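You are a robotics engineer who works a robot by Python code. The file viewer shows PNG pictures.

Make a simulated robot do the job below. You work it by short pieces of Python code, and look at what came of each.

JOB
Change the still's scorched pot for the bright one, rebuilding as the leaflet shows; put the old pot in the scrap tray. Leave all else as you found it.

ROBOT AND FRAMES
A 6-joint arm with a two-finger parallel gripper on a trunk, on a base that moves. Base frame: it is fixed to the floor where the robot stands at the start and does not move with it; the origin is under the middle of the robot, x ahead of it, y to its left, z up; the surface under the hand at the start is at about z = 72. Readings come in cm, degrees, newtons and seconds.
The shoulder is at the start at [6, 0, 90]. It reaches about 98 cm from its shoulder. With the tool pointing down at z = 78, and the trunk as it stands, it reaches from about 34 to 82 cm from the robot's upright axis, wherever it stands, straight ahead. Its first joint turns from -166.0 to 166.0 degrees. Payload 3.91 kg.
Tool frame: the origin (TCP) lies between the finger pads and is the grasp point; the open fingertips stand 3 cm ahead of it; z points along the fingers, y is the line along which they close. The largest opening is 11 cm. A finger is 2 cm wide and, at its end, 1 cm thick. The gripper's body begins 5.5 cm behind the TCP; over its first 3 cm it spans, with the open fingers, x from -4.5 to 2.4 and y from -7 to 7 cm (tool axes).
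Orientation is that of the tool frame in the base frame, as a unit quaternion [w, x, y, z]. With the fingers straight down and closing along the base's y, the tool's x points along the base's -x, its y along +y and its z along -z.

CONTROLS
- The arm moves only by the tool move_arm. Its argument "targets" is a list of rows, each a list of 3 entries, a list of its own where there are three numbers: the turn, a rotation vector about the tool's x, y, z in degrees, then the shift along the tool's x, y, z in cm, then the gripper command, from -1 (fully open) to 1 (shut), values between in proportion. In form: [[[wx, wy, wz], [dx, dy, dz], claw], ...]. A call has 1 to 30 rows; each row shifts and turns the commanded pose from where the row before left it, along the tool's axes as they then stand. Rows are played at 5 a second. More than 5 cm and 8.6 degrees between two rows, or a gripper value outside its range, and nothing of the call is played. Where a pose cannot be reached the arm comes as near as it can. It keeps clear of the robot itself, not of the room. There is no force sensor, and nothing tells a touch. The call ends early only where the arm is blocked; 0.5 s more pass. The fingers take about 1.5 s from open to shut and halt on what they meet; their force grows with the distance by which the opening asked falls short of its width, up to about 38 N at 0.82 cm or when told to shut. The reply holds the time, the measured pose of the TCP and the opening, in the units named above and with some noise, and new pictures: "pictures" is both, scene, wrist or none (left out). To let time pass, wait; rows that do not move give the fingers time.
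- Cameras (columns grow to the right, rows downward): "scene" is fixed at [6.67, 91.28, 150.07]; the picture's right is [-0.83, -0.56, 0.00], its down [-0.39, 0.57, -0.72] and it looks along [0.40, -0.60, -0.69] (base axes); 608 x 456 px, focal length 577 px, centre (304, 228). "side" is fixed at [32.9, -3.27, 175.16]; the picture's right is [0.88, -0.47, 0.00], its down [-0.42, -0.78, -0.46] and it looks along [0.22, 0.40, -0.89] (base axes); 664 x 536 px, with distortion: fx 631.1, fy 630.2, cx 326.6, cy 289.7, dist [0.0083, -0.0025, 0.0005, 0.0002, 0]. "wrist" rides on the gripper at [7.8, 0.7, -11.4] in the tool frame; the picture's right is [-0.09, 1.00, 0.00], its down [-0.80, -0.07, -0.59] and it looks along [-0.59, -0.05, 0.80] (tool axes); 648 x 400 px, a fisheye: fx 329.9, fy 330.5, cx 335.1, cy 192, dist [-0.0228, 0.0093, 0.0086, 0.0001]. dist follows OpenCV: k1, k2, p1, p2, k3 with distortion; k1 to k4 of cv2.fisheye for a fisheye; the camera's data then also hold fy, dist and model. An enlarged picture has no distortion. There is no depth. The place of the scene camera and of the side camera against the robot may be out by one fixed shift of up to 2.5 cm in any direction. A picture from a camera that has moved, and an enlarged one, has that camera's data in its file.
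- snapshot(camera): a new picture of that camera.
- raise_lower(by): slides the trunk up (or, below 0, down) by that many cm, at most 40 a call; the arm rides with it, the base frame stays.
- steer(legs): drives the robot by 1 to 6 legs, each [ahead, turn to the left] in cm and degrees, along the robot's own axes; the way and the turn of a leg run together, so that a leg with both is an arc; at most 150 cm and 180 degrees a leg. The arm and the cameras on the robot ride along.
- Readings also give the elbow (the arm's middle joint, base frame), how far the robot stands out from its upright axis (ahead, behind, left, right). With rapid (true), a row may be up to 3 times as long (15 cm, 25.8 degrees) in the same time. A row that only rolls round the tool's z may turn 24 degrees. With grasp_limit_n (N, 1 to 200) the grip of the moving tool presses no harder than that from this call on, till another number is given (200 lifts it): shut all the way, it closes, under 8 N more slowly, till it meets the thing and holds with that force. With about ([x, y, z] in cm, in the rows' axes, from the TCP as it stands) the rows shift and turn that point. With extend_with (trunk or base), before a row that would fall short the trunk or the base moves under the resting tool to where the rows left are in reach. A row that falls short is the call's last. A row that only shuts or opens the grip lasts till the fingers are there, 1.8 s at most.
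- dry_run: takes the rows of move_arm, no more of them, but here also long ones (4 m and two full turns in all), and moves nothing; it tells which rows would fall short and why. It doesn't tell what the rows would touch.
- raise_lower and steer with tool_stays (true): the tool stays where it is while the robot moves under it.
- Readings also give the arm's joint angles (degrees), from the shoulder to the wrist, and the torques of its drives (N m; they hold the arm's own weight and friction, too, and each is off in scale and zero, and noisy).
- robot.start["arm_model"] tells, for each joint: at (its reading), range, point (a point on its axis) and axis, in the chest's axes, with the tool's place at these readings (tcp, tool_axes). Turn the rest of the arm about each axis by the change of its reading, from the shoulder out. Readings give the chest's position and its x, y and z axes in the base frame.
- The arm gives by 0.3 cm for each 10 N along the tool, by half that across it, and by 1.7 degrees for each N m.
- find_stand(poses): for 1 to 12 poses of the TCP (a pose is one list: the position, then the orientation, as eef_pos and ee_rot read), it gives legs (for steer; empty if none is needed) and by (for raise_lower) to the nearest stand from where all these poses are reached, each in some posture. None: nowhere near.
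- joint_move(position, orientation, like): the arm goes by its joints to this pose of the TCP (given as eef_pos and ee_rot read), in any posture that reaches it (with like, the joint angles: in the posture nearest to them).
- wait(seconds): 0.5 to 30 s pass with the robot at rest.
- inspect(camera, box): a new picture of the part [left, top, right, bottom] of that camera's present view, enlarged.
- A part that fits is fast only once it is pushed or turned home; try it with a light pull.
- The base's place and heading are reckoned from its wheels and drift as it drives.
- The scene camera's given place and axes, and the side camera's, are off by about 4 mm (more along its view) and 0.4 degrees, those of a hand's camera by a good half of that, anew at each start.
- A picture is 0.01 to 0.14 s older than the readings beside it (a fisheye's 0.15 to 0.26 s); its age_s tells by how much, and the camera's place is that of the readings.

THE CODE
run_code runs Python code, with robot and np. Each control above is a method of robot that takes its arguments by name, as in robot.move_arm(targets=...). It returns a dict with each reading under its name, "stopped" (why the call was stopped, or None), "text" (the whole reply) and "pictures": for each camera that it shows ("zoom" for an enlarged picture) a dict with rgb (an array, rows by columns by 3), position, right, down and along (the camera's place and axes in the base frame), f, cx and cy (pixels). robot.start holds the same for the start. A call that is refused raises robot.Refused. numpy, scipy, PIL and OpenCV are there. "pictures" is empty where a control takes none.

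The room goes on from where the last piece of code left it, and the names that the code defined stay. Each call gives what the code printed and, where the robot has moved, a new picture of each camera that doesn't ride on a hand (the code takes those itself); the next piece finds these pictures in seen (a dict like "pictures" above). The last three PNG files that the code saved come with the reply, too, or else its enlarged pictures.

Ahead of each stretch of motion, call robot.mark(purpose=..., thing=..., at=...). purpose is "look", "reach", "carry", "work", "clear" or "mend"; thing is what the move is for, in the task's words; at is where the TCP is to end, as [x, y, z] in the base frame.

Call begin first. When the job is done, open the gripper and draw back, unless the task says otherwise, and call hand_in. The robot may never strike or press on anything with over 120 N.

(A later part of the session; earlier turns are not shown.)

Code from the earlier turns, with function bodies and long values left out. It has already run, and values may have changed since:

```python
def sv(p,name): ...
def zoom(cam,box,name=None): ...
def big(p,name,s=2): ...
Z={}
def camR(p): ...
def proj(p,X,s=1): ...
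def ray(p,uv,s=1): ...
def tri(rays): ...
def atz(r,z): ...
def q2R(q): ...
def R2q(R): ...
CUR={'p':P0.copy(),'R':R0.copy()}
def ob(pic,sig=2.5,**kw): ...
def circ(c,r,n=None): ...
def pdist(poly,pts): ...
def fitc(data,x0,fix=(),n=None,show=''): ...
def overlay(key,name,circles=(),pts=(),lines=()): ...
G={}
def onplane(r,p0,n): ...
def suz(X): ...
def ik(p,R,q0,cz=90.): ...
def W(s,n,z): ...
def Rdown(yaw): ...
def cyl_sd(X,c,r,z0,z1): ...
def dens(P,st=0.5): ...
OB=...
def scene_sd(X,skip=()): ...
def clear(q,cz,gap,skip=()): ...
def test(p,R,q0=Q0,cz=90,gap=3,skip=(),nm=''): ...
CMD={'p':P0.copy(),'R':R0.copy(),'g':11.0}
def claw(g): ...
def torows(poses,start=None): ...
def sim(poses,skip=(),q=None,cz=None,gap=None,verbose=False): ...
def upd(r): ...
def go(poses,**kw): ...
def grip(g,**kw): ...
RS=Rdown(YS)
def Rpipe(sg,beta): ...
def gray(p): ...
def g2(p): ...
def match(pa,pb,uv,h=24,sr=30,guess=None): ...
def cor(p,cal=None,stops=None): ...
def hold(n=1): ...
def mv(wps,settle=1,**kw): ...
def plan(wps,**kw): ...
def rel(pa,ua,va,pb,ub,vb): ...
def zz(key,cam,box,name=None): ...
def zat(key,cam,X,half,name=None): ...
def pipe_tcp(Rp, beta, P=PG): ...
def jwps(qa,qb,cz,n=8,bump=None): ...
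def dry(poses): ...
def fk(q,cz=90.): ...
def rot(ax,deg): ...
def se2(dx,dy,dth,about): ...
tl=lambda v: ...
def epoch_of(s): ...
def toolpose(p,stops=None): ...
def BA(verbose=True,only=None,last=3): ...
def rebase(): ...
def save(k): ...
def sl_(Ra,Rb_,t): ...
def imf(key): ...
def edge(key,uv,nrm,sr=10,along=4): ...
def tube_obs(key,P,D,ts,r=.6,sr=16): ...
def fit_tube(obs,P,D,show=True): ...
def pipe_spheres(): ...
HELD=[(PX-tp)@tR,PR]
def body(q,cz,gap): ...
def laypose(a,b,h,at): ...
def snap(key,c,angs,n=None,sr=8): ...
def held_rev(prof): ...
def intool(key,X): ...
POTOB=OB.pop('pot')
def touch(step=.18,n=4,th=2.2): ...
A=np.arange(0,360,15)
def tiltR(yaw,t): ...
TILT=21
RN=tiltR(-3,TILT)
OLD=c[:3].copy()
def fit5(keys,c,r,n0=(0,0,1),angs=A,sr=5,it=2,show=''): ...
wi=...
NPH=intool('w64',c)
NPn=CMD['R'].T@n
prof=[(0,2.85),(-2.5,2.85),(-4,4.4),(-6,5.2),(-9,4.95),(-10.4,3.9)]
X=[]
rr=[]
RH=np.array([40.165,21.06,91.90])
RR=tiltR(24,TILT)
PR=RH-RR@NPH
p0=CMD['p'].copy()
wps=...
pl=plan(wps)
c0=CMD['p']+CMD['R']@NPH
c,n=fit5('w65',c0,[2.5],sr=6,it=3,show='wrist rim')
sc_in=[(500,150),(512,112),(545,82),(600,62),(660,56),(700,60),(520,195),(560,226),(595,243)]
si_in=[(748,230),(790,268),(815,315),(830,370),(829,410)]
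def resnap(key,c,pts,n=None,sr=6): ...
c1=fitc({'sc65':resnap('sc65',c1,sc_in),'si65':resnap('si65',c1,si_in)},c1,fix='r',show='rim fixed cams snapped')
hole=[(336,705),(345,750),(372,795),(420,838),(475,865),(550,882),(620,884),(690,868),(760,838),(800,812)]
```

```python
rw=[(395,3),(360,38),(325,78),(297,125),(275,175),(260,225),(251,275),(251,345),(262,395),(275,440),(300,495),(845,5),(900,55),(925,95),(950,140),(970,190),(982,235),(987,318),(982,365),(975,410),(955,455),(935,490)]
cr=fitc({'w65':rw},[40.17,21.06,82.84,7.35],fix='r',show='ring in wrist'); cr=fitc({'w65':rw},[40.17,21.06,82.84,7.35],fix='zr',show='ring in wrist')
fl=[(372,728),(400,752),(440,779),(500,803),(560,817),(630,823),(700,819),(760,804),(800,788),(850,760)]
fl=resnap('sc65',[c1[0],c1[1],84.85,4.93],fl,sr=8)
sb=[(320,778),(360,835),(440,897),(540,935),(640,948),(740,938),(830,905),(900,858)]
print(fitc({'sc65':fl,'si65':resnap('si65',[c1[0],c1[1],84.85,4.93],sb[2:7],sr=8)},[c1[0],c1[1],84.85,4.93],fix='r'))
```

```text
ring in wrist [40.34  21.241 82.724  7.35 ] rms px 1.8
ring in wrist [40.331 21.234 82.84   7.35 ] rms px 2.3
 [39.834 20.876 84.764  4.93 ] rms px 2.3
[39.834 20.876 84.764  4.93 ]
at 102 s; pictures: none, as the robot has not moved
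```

```python
d=np.array([.25,.18,0]); PR=PR+d
robot.mark(purpose='carry',thing='bright pot',at=PR.tolist())
go([(PR+[0,0,z],RR,0) for z in (1.85,1.55,1.2,.85,.5,.5)])
def potrim(key_sc,key_si,c0,ang_sc,ang_si,sr=25):
    c=np.r_[c0[:3],2.5]
    for s_ in (sr,6):
        c=fitc({key_sc:snap(key_sc,c,ang_sc,sr=s_),key_si:snap(key_si,c,ang_si,sr=s_)},c,fix='r',show='rim')
    return c
def angs_of(key,c,pts):
    uv=proj(cor(Z[key]),circ(c[:3],c[3]),2); return [int(np.argmin(np.linalg.norm(uv-p,axis=1))) for p in pts]
a_sc=angs_of('sc65',c1,sc_in); a_si=angs_of('si65',c1,si_in)
zat('sc66','scene',(40.16,21.06,88),55,'b.png')
zat('si66','side',(40.16,21.06,86),62)
zz('w66','wrist',[170,0,510,260],'a.png')
c2=potrim('sc66','si66',[40.16,21.07,92.42],a_sc,a_si,sr=12)
c,n=fit5('w66',CMD['p']+CMD['R']@NPH,[2.5],sr=6,it=3,show='wrist rim'); print(intool('w66',c),CMD['R'].T@n)
overlay('sc66','b.png',circles=[c2,[c2[0],c2[1],c2[2]-9.1,4.93]])
```

```text
t 103.2 stopped None pos [39.89 21.05 93.14] err [ 0.066  0.061 -0.19 ] rot err [-0.01  0.03  0.06] gap 5.67 
  q [-25.6  17.5   0.  123.8  -1.9  17.6   3.3] cz 102.03 tq [ -0.71 -21.73  -0.26  -5.25  -0.13  -0.28   0.32]
rim [40.214 21.167 92.277  2.5  ] rms px 0.9
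rim [40.218 21.17  92.267  2.5  ] rms px 0.8
wrist rim [40.419 21.243 92.399] tilt deg [-0.05 -0.07] rms 0.21
[-0.27  -0.01   1.101] [-0.357 -0.001 -0.934]
at 103 s; pictures: scene, side, a.png, b.png
```

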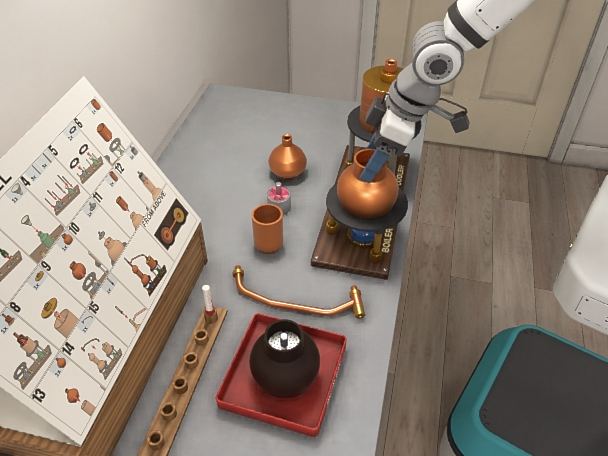

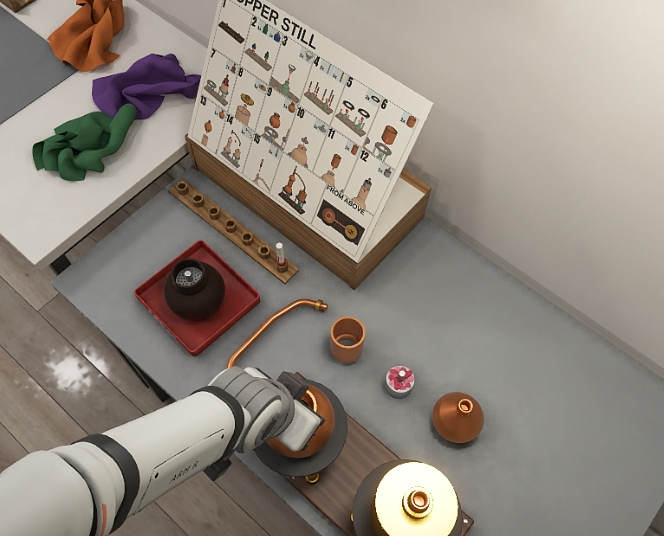

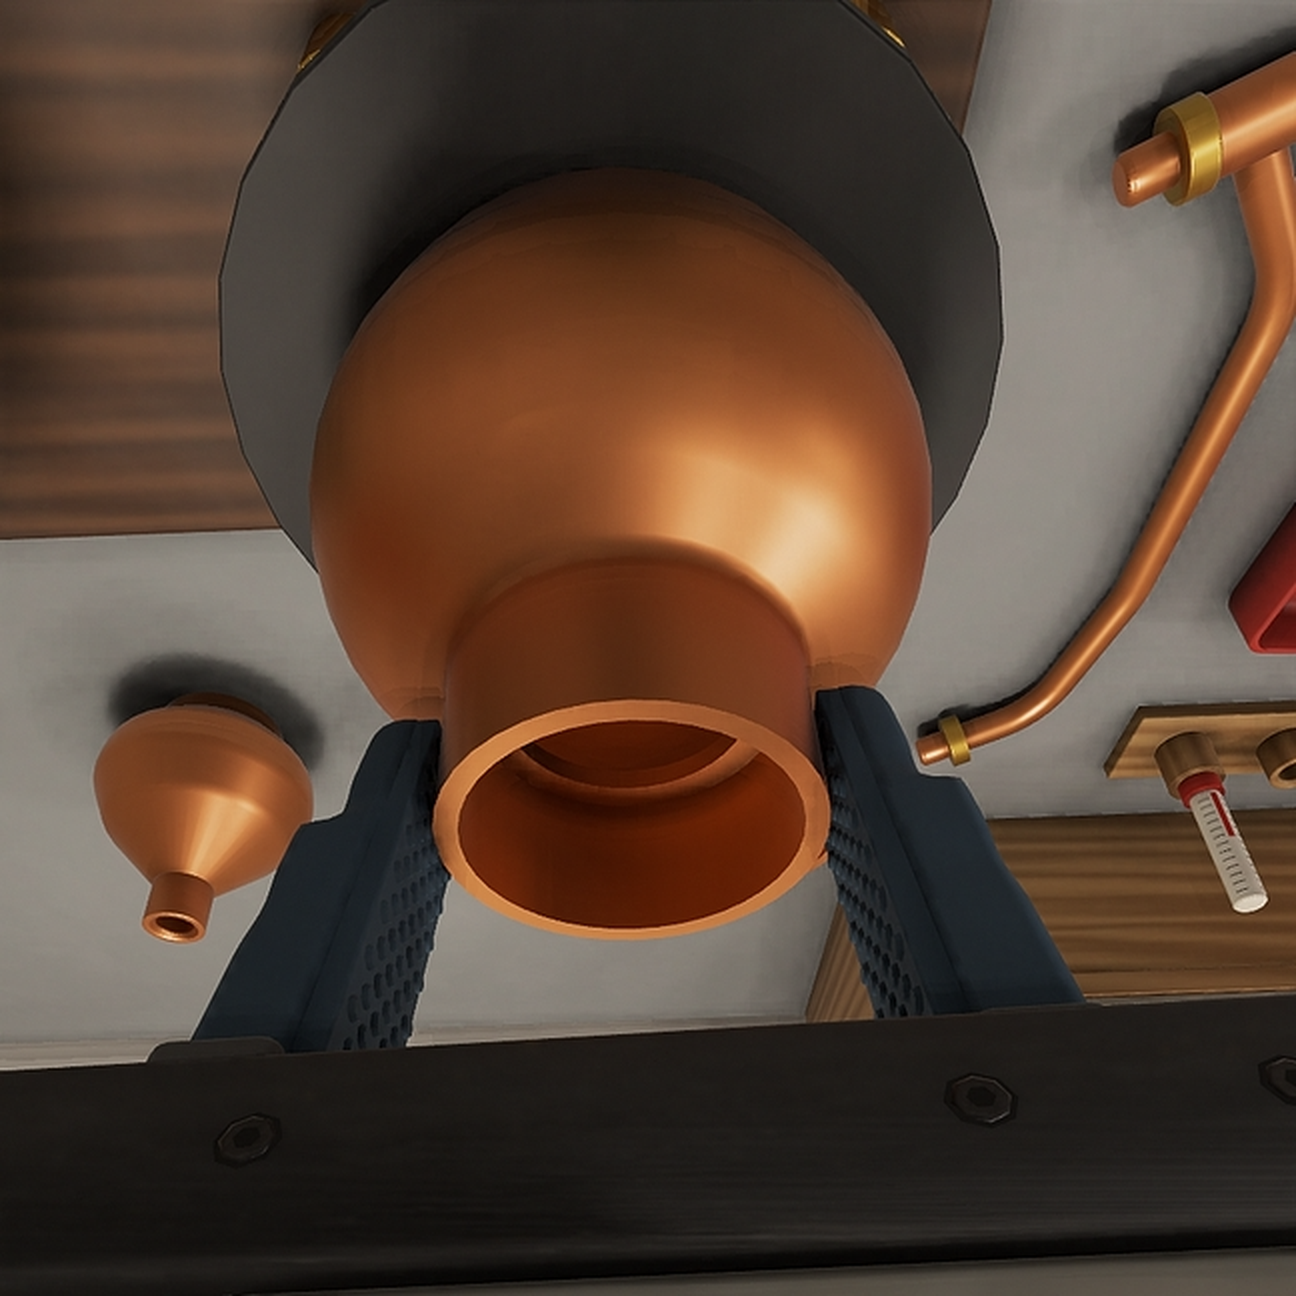

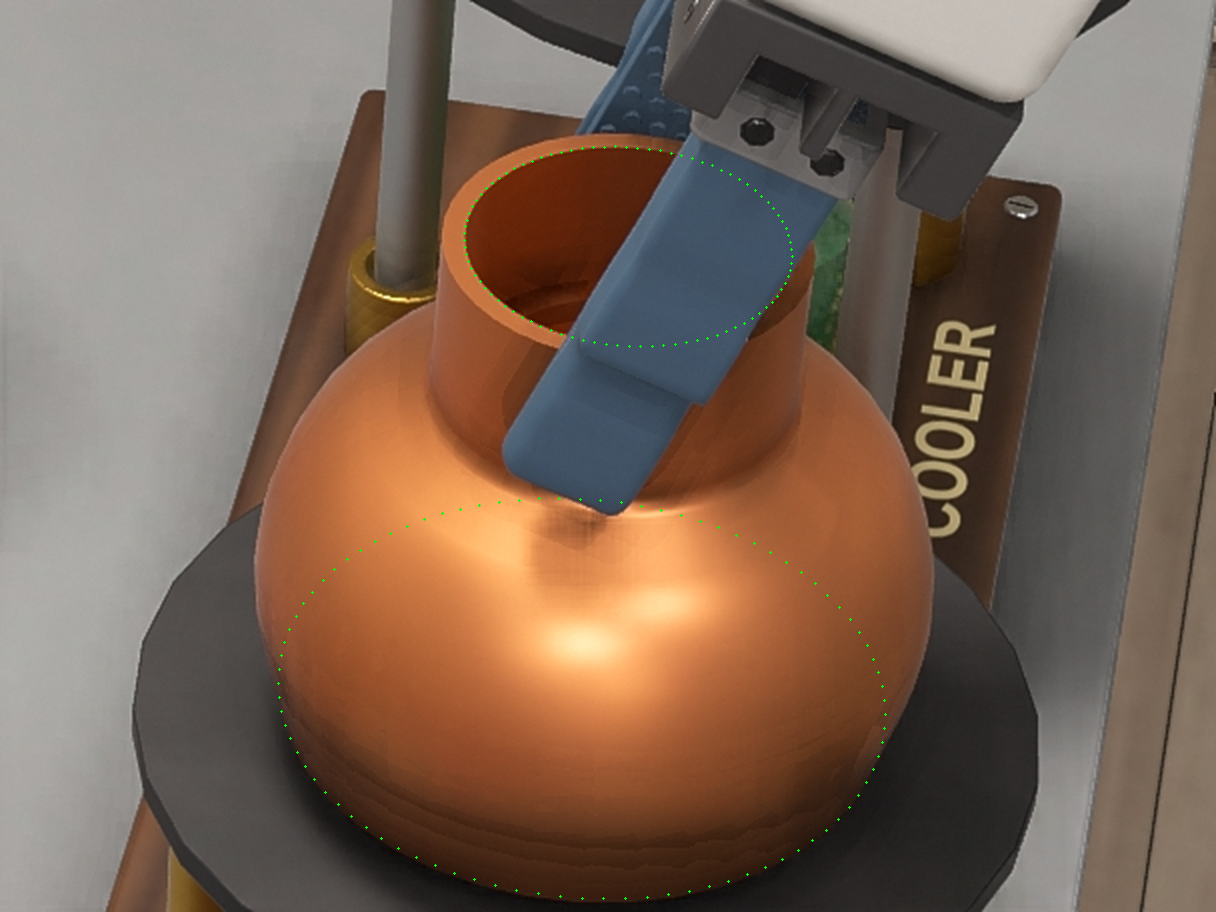

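```python
t0=CUR['tq'][1]
go([(CMD['p']+[-.03,-.05,-.25],RR,0),(CMD['p']+[-.05,-.08,-.5],RR,0)])
print(CUR['tq'][1]-t0)
zat('sc67','scene',(40.16,21.06,88),55,'b.png')
zat('si67','side',(40.16,21.06,86),62)
c2=potrim('sc67','si67',[40.16,21.08,91.92],a_sc,a_si,sr=12)
```

```text
t 104.1 stopped None pos [39.69 21.   92.99] err [-0.084  0.091  0.16 ] rot err [-0.09 -0.1   0.04] gap 5.67 
  q [-25.4  17.8   0.  124.1  -1.8  17.1   3. ] cz 102.03 tq [ -1.18 -20.11  -0.31  -4.94  -0.25  -0.07   0.4 ]
1.620000000000001
rim [40.14  20.961 91.922  2.5  ] rms px 0.8
rim [40.139 20.965 91.923  2.5  ] rms px 0.8
at 104 s; pictures: scene, side, b.png
```

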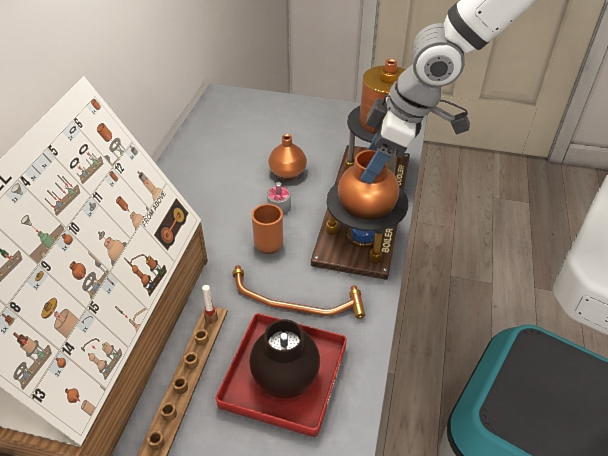

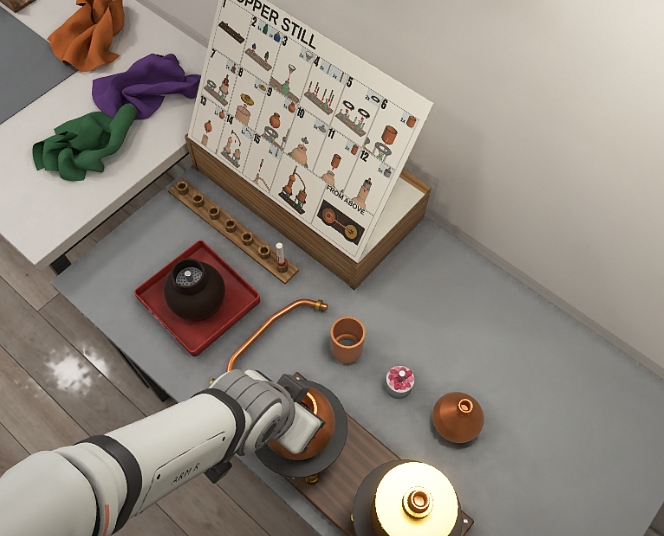

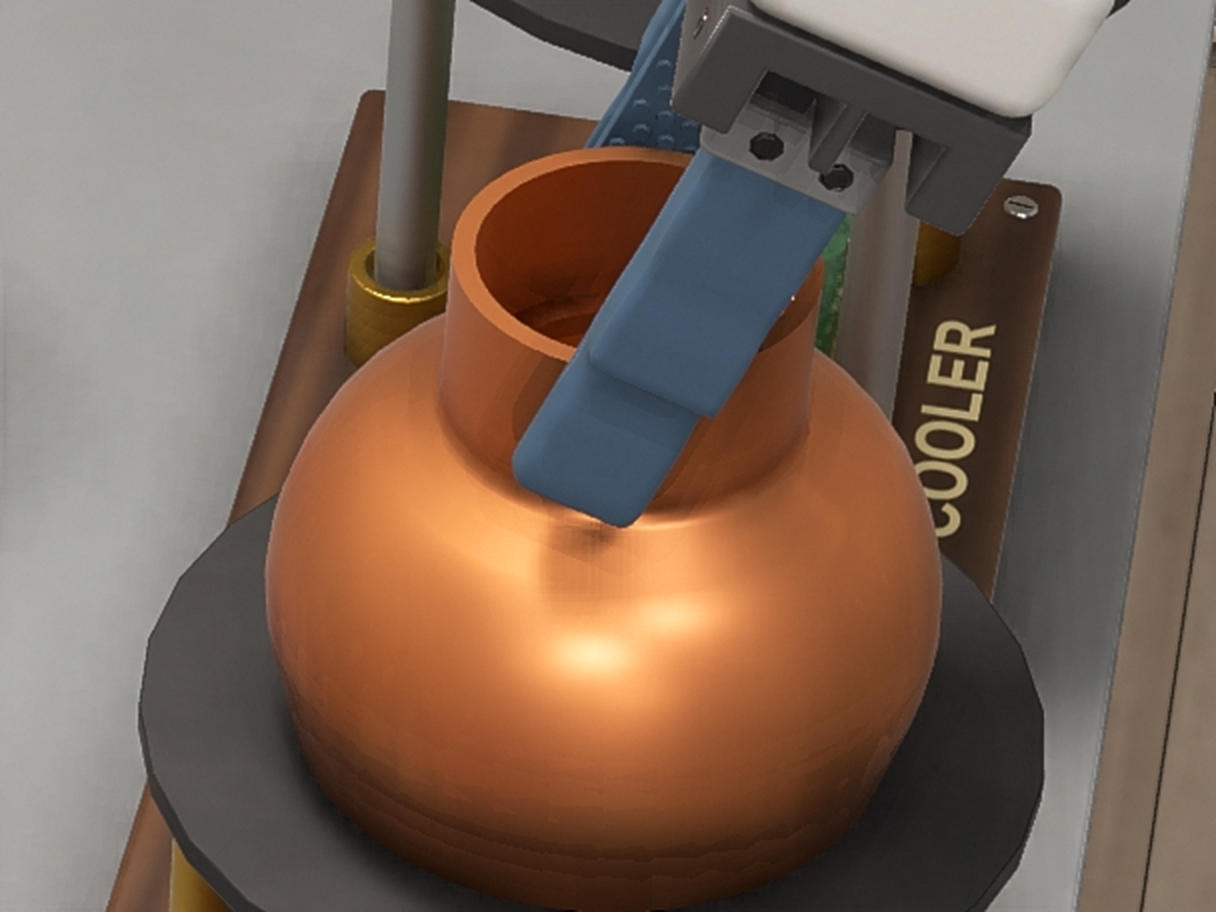

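```python
save('np_on')
HELD.clear(); OB['pot']=POTOB
p0=CMD['p'].copy()
PS=np.array([OLD[0],OLD[1],OLD[2]-1.85+3])
wps=[dict(p=p0+[0,0,6.5],R=RR,g=7.6,v=3,b=2.5),dict(p=np.array([37.5,36,97.]),R=sl_(RR,RS,.6),g=3.5,v=4.5,b=6),dict(p=PS+[0.2,-1.5,8],R=RS,g=1.9,v=4.5,b=4),dict(p=PS+[0,0,3.0],R=RS,g=1.9,v=2)]
pl=plan(wps,start=dict(CMD,g=7.6)); sim(pl); print(dry(pl))
robot.mark(purpose='clear',thing='bright pot',at=(p0+[0,0,5]).tolist())
go([(CMD['p'],CMD['R'],7.6)]+pl[:3])
robot.mark(purpose='reach',thing='sieve',at=PS.tolist())
go(pl[3:]+[pl[-1]]*2)
zz('w68','wrist',[230,30,450,230],'a.png')
zat('sc68','scene',(35.6,53.2,83.0),35,'b.png')
zat('si68','side',(40.16,21.06,91.9),30,'c.png')
zat('sc68p','scene',(40.16,21.06,91.5),30)
```

```text
15 rows; q min [-53.  13.   0.  72.  -5.  17.   2.] max [-25.  51.   0. 124.   0.  59.  32.] max dq [5. 5. 0. 7. 2. 5. 6.] end [-53.  51.   0.  72.   0.  57.  32.]
   [(0.9, 'pot', 'finger', 0), (1.2, 'oldpot', 'finger', 14), (7.8, 'ring', 'finger', 0), (8.5, 'cooler', 'body', 0), (11.8, 'table', 'finger', 14)]
every row is in reach
t 106.0 stopped None pos [39.63 21.39 98.14] err [-0.107  0.235  0.013] rot err [-0.11  0.15  0.08] gap 7.56 
  q [-26.   12.7   0.  120.9  -1.9  25.9   3.5] cz 102.03 tq [ -1.42 -19.21  -0.28  -5.33  -0.23  -0.08   0.38]
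t 108.9 stopped None pos [35.54 53.22 86.56] err [-0.001  0.013 -0.17 ] rot err [ 0.04 -0.23  0.26] gap 1.9 
  q [-53.   51.    0.   72.   -0.2  56.8  32. ] cz 102.03 tq [ -0.93 -37.21  -0.27  -5.96  -0.01   0.21   0.38]
at 109 s; pictures: scene, side, a.png, b.png, c.png
```

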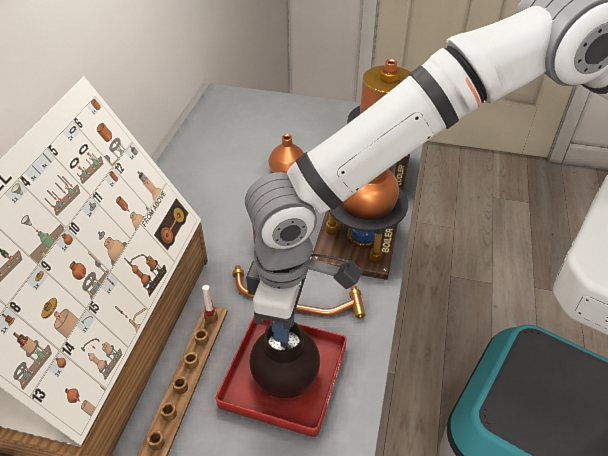

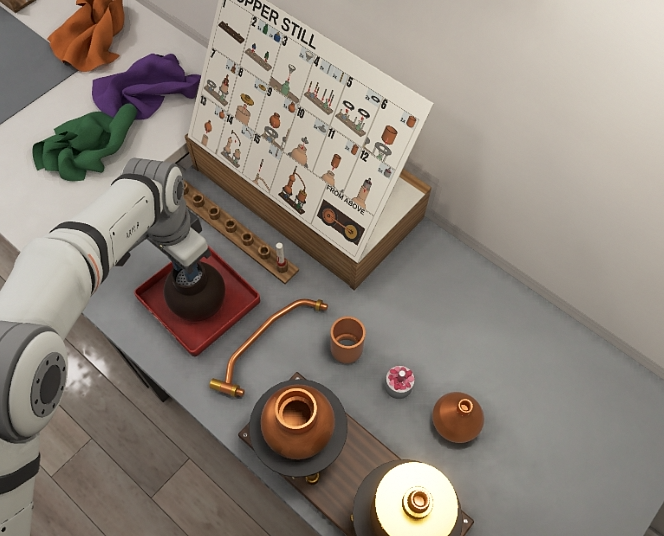

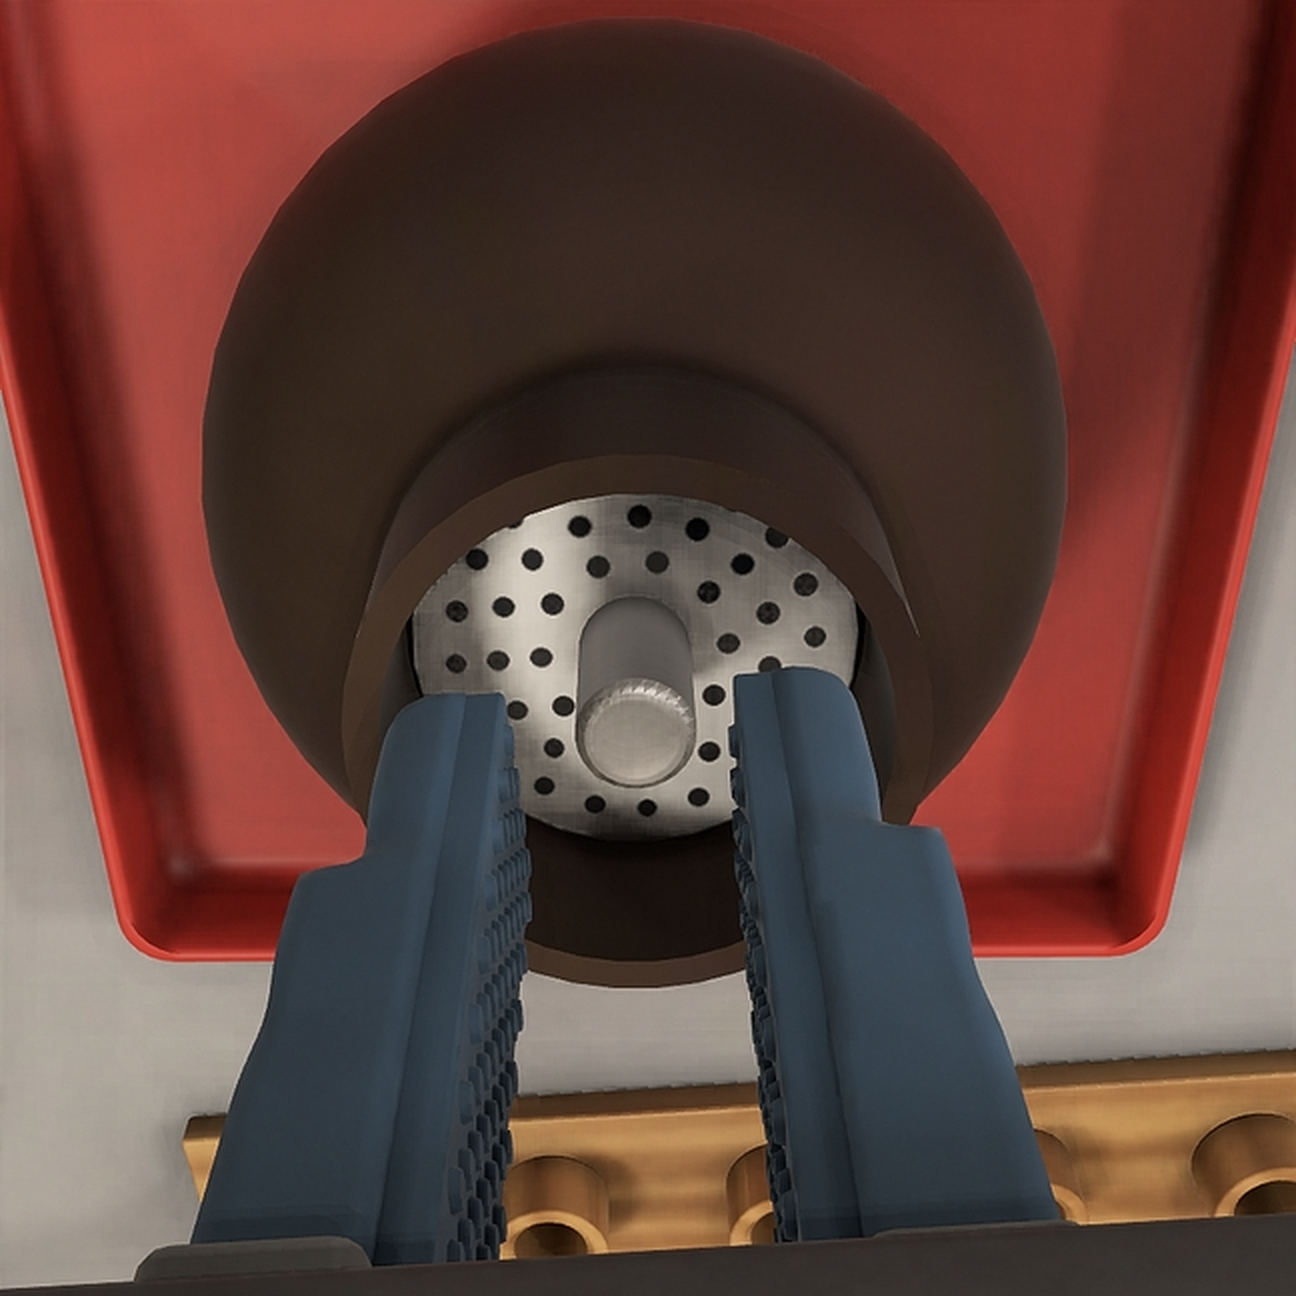

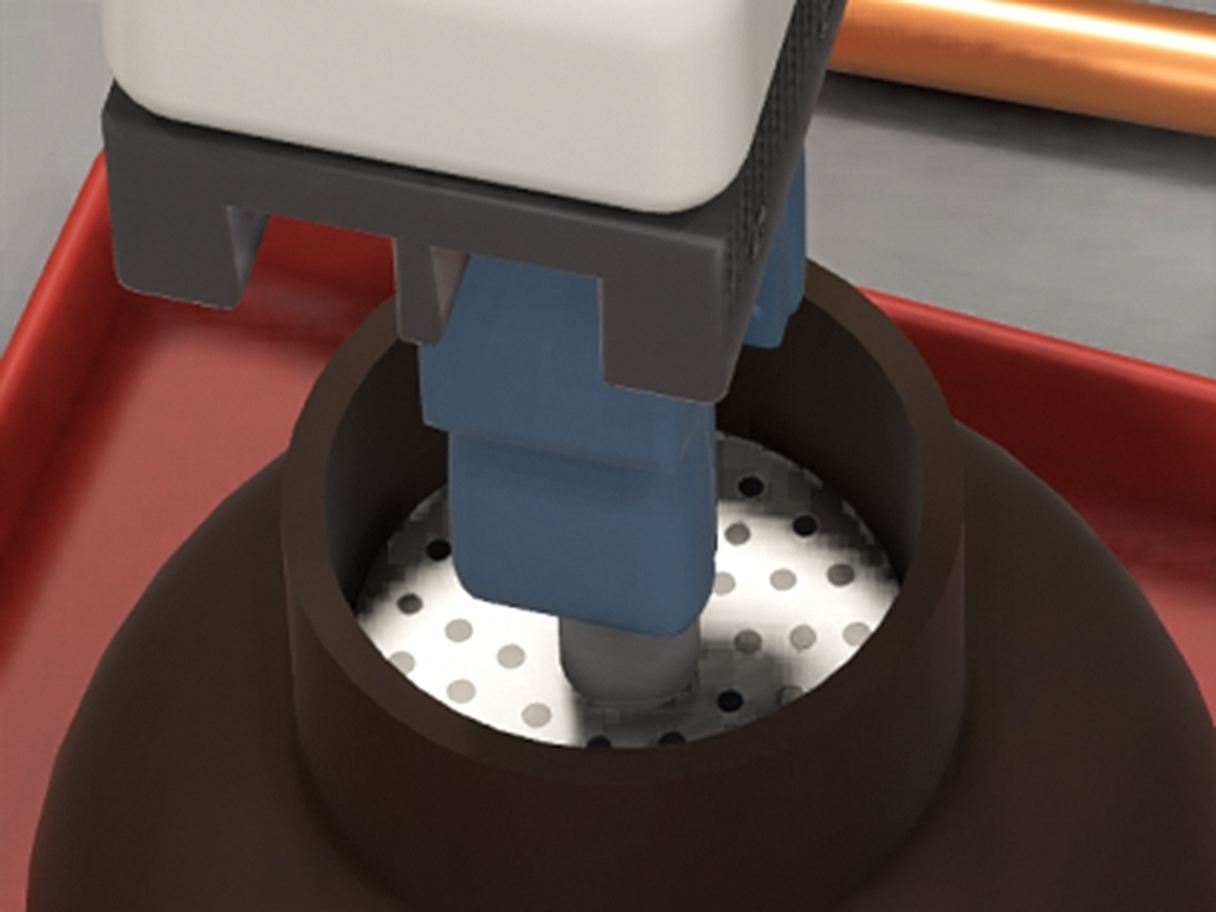

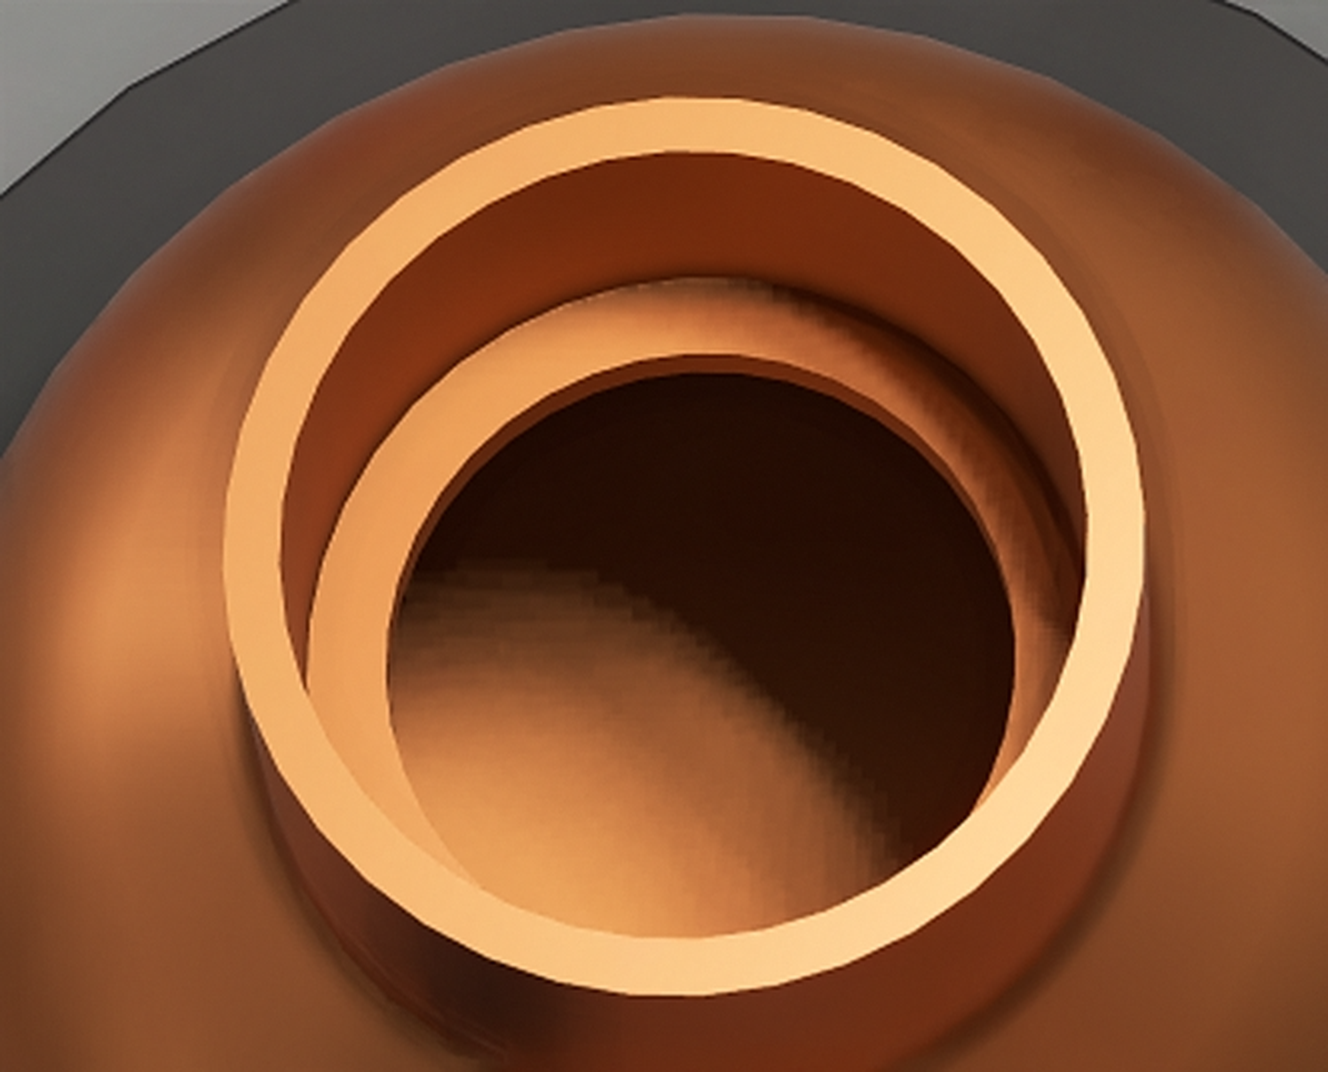

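```python
cw=cor(Z['w68']); tp,tR=toolpose(Z['w68'])
def atx(key,uv,x=1.):
    o,d=ray(cor(Z[key]),uv,2); tp,tR=toolpose(Z[key]); o=tR.T@(o-tp); d=tR.T@d; return o+d*(x-o[0])/d[0]
for uv in [(735,675),(840,680),(880,820),(942,828),(975,985),(1055,1218),(503,694),(395,715),(364,856),(298,875)]: print(uv,atx('w68',uv))
wo=[(400,630),(440,578),(490,535),(560,502),(640,492),(720,503),(790,540),(840,590),(870,640),(545,947),(590,957),(640,961),(690,957),(735,945)]
c=fitc({'w68':wo},[*OLD,2.5],fix='r'); c=fitc({'w68':resnap('w68',c,wo)},c,fix='r',show='old rim wrist'); print(intool('w68',c))
kn=[(577,728),(590,765),(612,782),(636,787),(662,782),(685,762),(695,730)]
k=fitc({'w68':resnap('w68',[c[0],c[1],c[2]-.4,.6],kn,sr=4)},[c[0],c[1],c[2]-.4,.6],fix='zr',show='knob'); print(intool('w68',k))
cp=fitc({'si68':snap('si68',[40.14,21.0,91.9,2.5],A,sr=20)},[40.14,21.0,91.9,2.5],fix='z',show='new pot rim (side)')
cp=fitc({'si68':snap('si68',cp,A,sr=5)},cp,fix='z',show='new pot rim (side)'); G['np_seat']=cp
print(fit5('si68',cp,[2.5,2.85]))
led=[(388,690),(400,590),(440,495),(510,420),(600,370),(700,354),(800,373),(900,425),(970,505),(1008,600),(1013,690)]
print(fitc({'si68':led},[cp[0],cp[1],89.5,2.0],fix='xy'))
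```

```text
(735, 675) [1.    1.028 2.946]
(840, 680) [1.    1.923 2.684]
(880, 820) [1.    1.974 0.239]
(942, 828) [1.    2.408 0.057]
(975, 985) [ 1.    2.32 -1.95]
(1055, 1218) [ 1.     2.387 -4.144]
(503, 694) [ 1.    -1.028  2.922]
(395, 715) [ 1.    -1.967  2.664]
(364, 856) [ 1.    -1.939  0.255]
(298, 875) [ 1.    -2.416  0.042]
 [35.672 53.305 82.782  2.5  ] rms px 2.1
old rim wrist [35.67  53.328 82.782  2.5  ] rms px 0.9
[-0.163  0.067  3.948]
knob [35.701 53.344 82.382  0.6  ] rms px 1.3
[-0.199  0.071  4.348]
new pot rim (side) [40.195 21.095 91.9    2.491] rms px 0.5
new pot rim (side) [40.195 21.097 91.9    2.49 ] rms px 0.6
 [40.222 21.169 91.64 ] tilt deg [0.03 0.25] rms 0.52
(array([40.222, 21.169, 91.64 ]), array([0.001, 0.004, 1.   ]))
 [40.195 21.097 89.271  1.983] rms px 2.1
[40.195 21.097 89.271  1.983]
at 109 s; pictures: none, as the robot has not moved
```

```python
PS=np.array([35.66,53.32,83.88])
robot.mark(purpose='reach',thing='sieve',at=PS.tolist())
go([(PS+[0,0,z],RS,1.9) for z in (2.3,1.4,.5,0,0)])
zz('w69','wrist',[230,30,450,230],'a.png')
print(CUR['tq'])
go([(PS,RS,0)],grasp_limit_n=18)
save('sieve_old')
zz('w70','wrist',[230,30,450,230],'b.png')
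zat('sc70','scene',(35.6,53.2,83.0),35,'c.png')
```

```text
t 110.2 stopped None pos [35.72 53.32 83.83] err [ 0.06  0.   -0.05] rot err [ 0.04 -0.23  0.26] gap 1.9 
  q [-52.9  53.5   0.   72.   -0.2  54.4  31.9] cz 102.03 tq [ -1.32 -37.36   0.01  -5.24  -0.1    0.17   0.39]
[ -1.32 -37.36   0.01  -5.24  -0.1    0.17   0.39]
t 111.4 stopped None pos [35.74 53.35 83.83] err [ 0.08  0.03 -0.05] rot err [-0.09 -0.13  0.26] gap 1.09 
  q [-52.9  53.6   0.   71.8  -0.1  54.6  31.9] cz 102.03 tq [ -0.96 -36.42  -0.13  -5.59  -0.1    0.26   0.36]
at 111 s; pictures: scene, side, a.png, b.png, c.png
```

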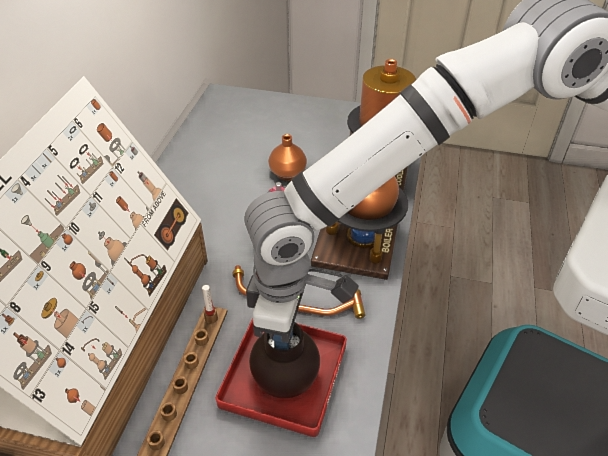

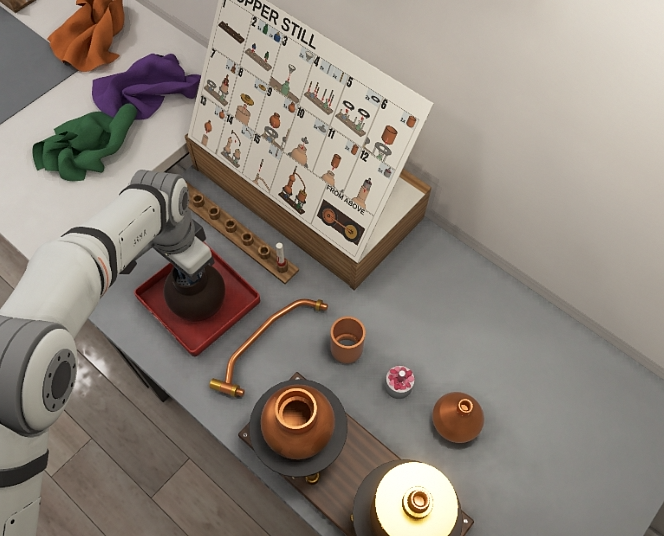

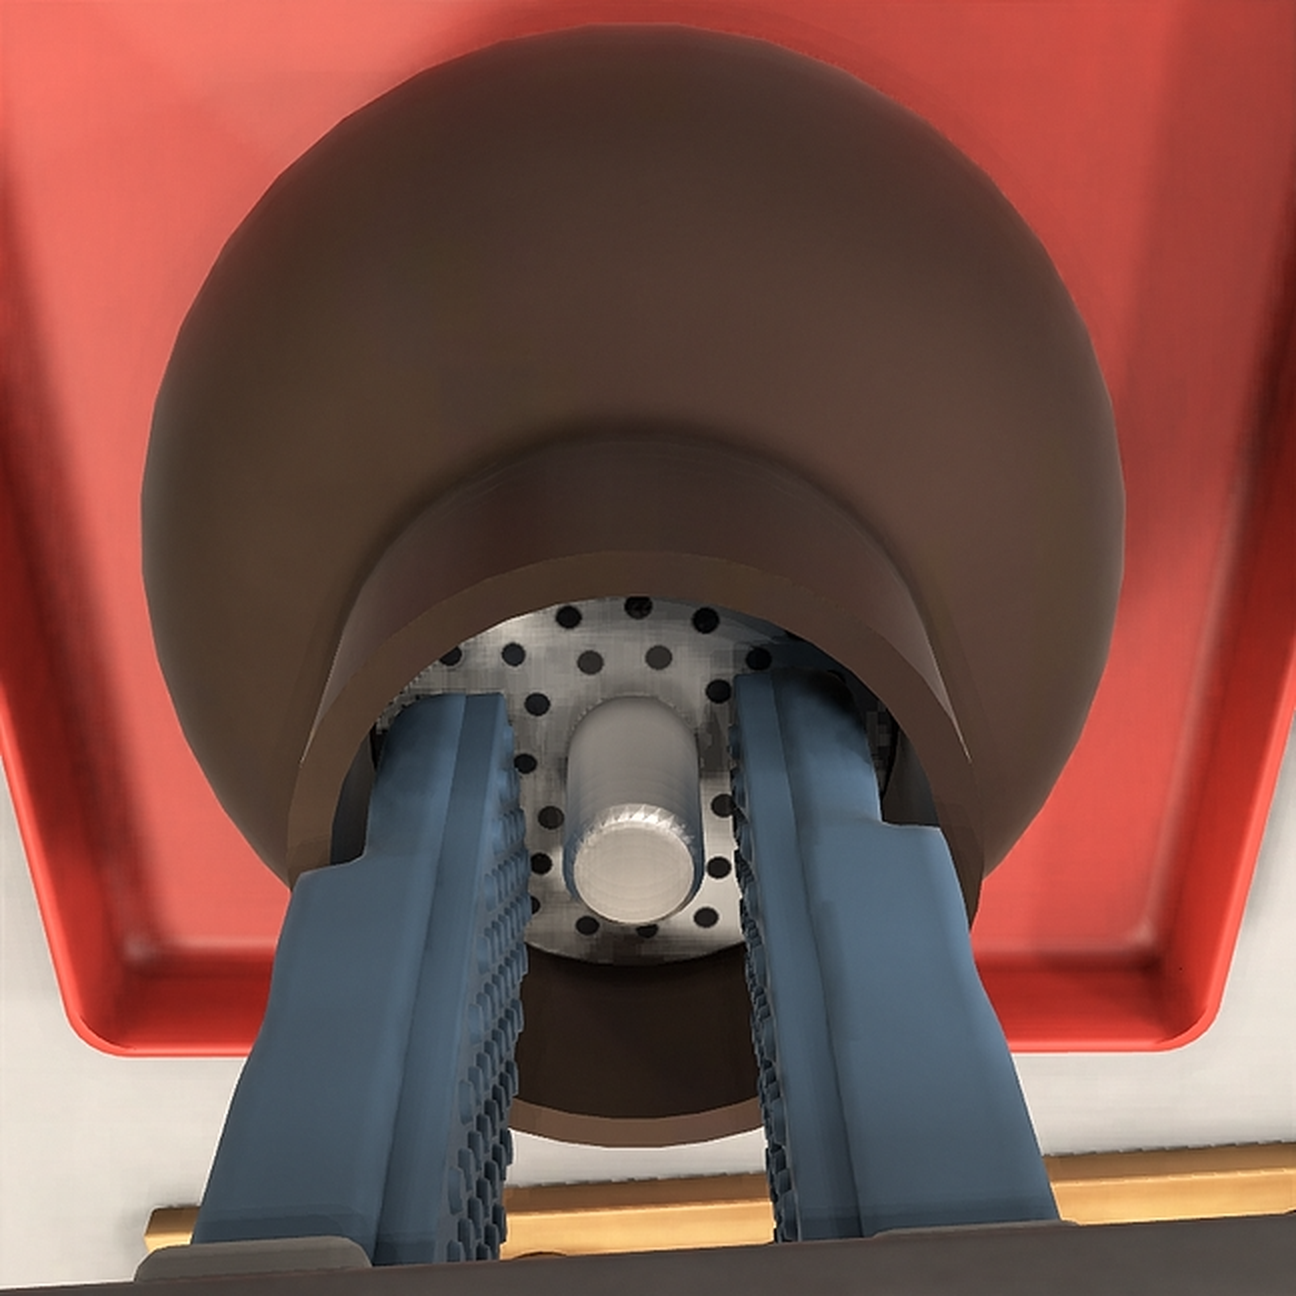

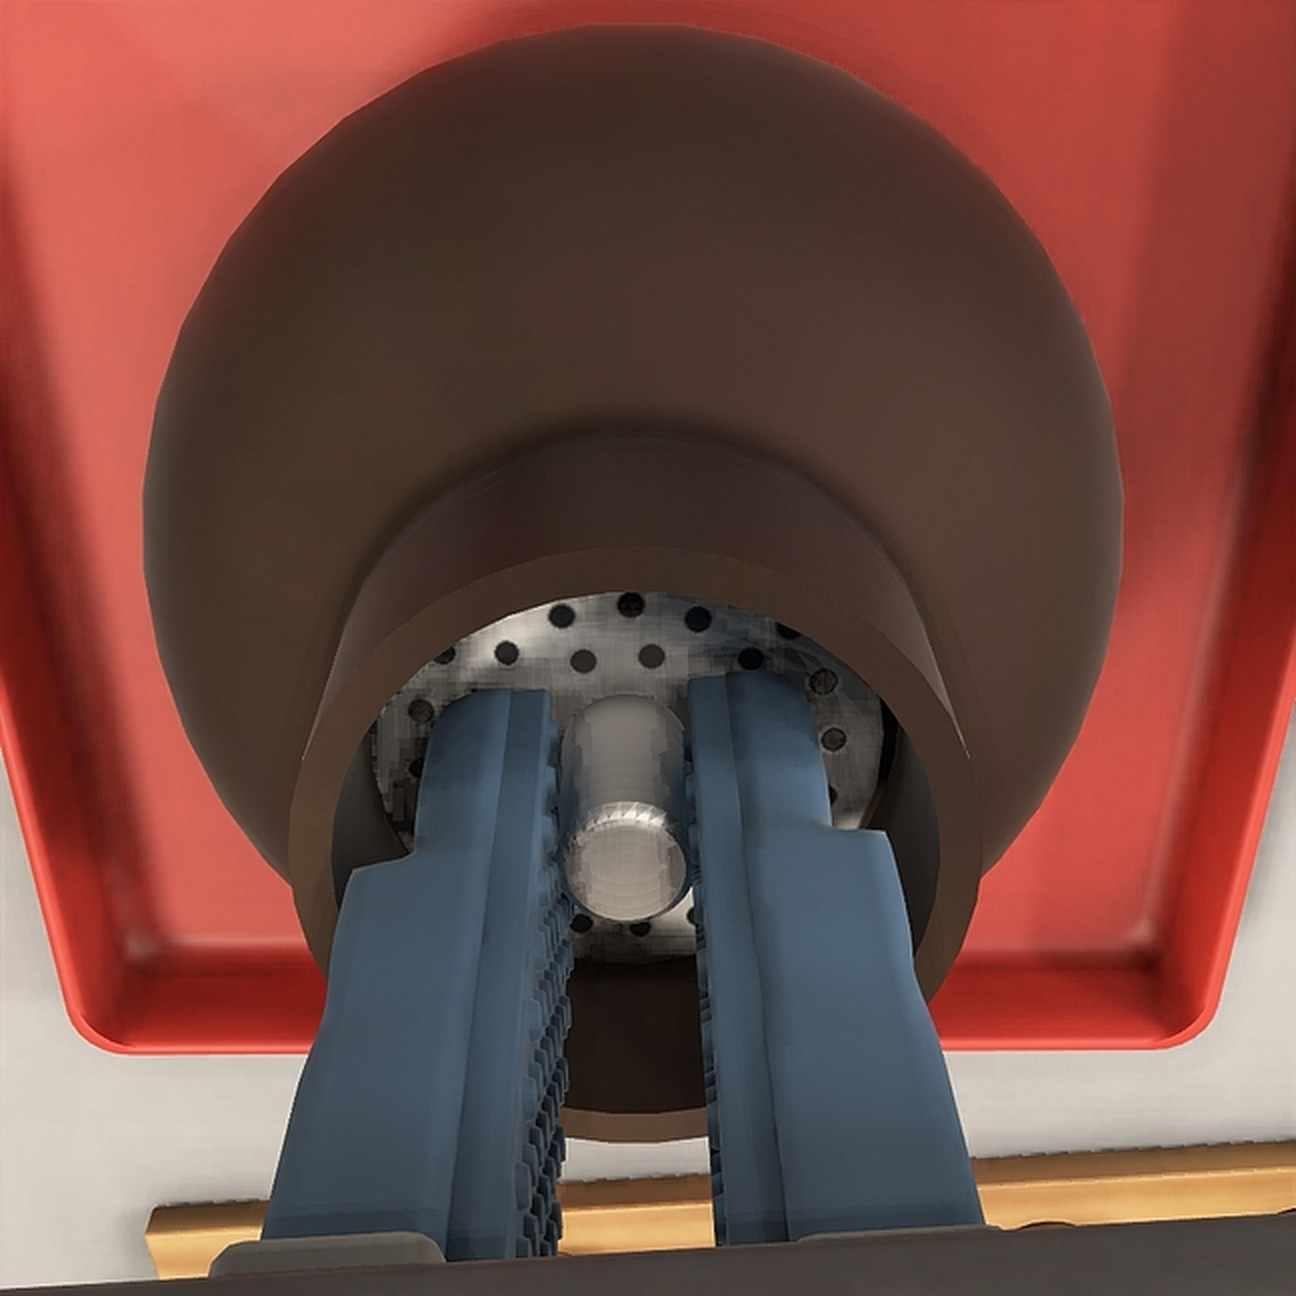

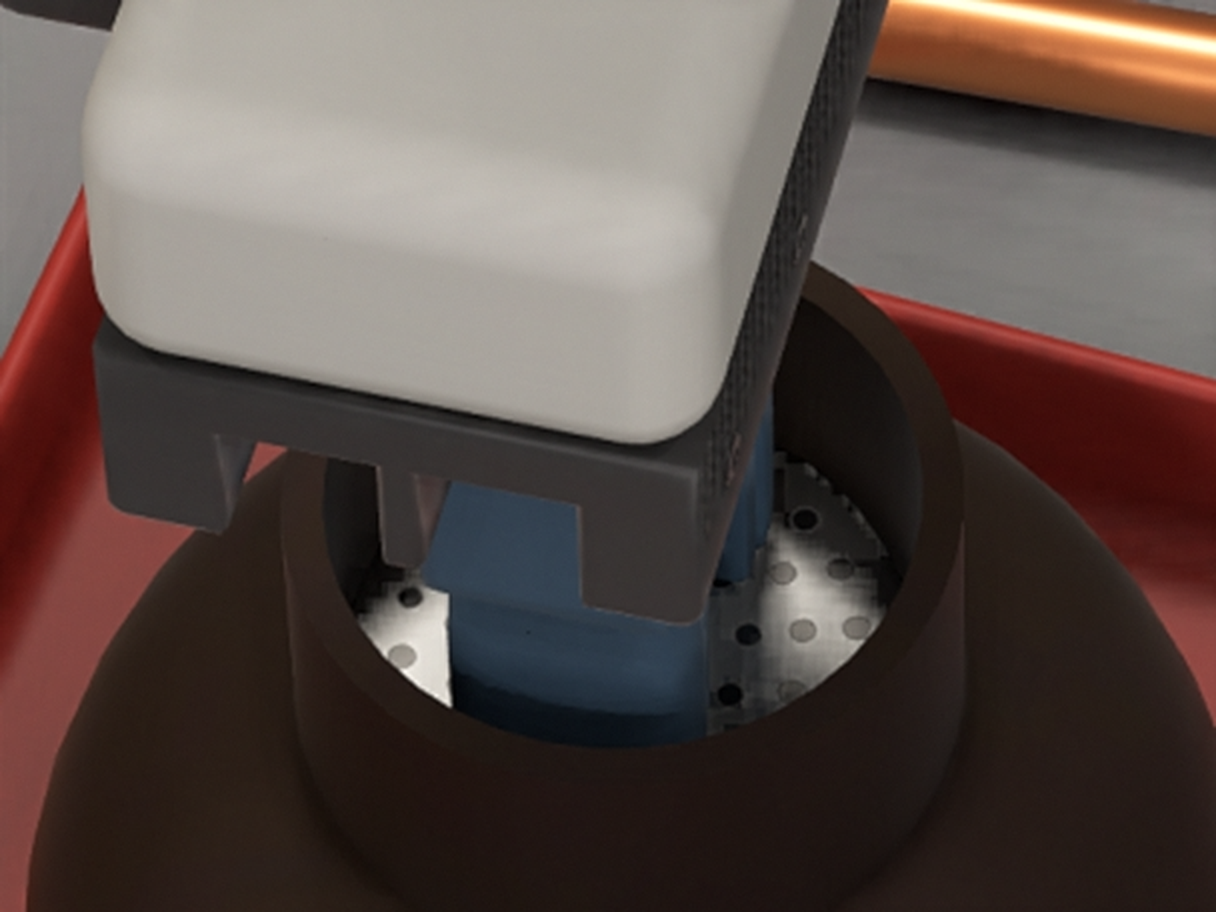

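```python
wo=[(360,740),(410,678),(470,635),(550,602),(640,591),(730,604),(800,637),(860,682),(905,745),(585,1110),(640,1114),(690,1110)]
c=fitc({'w70':wo},[35.66,53.32,82.7,2.5],fix='r'); c=fitc({'w70':resnap('w70',c,wo)},c,fix='r',show='old rim wrist'); print(intool('w70',c))
held_rev([(3.6,2.35)])
PSN=np.array([40.195,21.10,91.9+intool('w70',c)[2]])
p0=CMD['p'].copy()
robot.mark(purpose='carry',thing='sieve',at=PSN.tolist())
wps=[dict(p=p0+[0,0,3.2],v=1.0,b=0.5),dict(p=p0+[0,0,10],v=3,b=3),dict(p=np.array([38,37,100.]),v=4,b=6),dict(p=PSN+[0,.5,7],v=3.5,b=2.),dict(p=PSN+[0,0,3.3],v=1.5)]
pl=plan(wps); sim(pl,gap=1.1)
go(pl[:5]); print(CMD['p'])
zat('sc71','scene',(35.6,53.2,83.0),45,'c.png')
```

```text
[35.578 53.326 82.746  2.5  ] rms px 1.4
old rim wrist [35.562 53.348 82.763  2.5  ] rms px 1.0
[0.081 0.061 1.117]
19 rows; q min [-53.  20.   0.  70.  -0.  50.   4.] max [-25.  54.   0. 108.   0.  64.  32.] max dq [3. 4. 0. 6. 0. 3. 3.] end [-25.  22.   0. 108.   0.  50.   4.]
   [(-1.7, 'oldpot', 'held', 0), (0.2, 'pot', 'held', 18), (8.6, 'table', 'held', 0), (9.4, 'ring', 'held', 18), (9.8, 'cooler', 'body', 18)]
t 113.0 stopped None pos [35.57 53.44 90.03] err [-0.09   0.12  -0.004] rot err [ 0.02 -0.11  0.26] gap 1.09 
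  q [-53.   48.9   0.   70.5  -0.1  60.6  32. ] cz 102.03 tq [ -0.93 -36.71  -0.34  -6.13  -0.14   0.28   0.37]
[35.66  53.32  90.034]
at 113 s; pictures: scene, side, c.png
```

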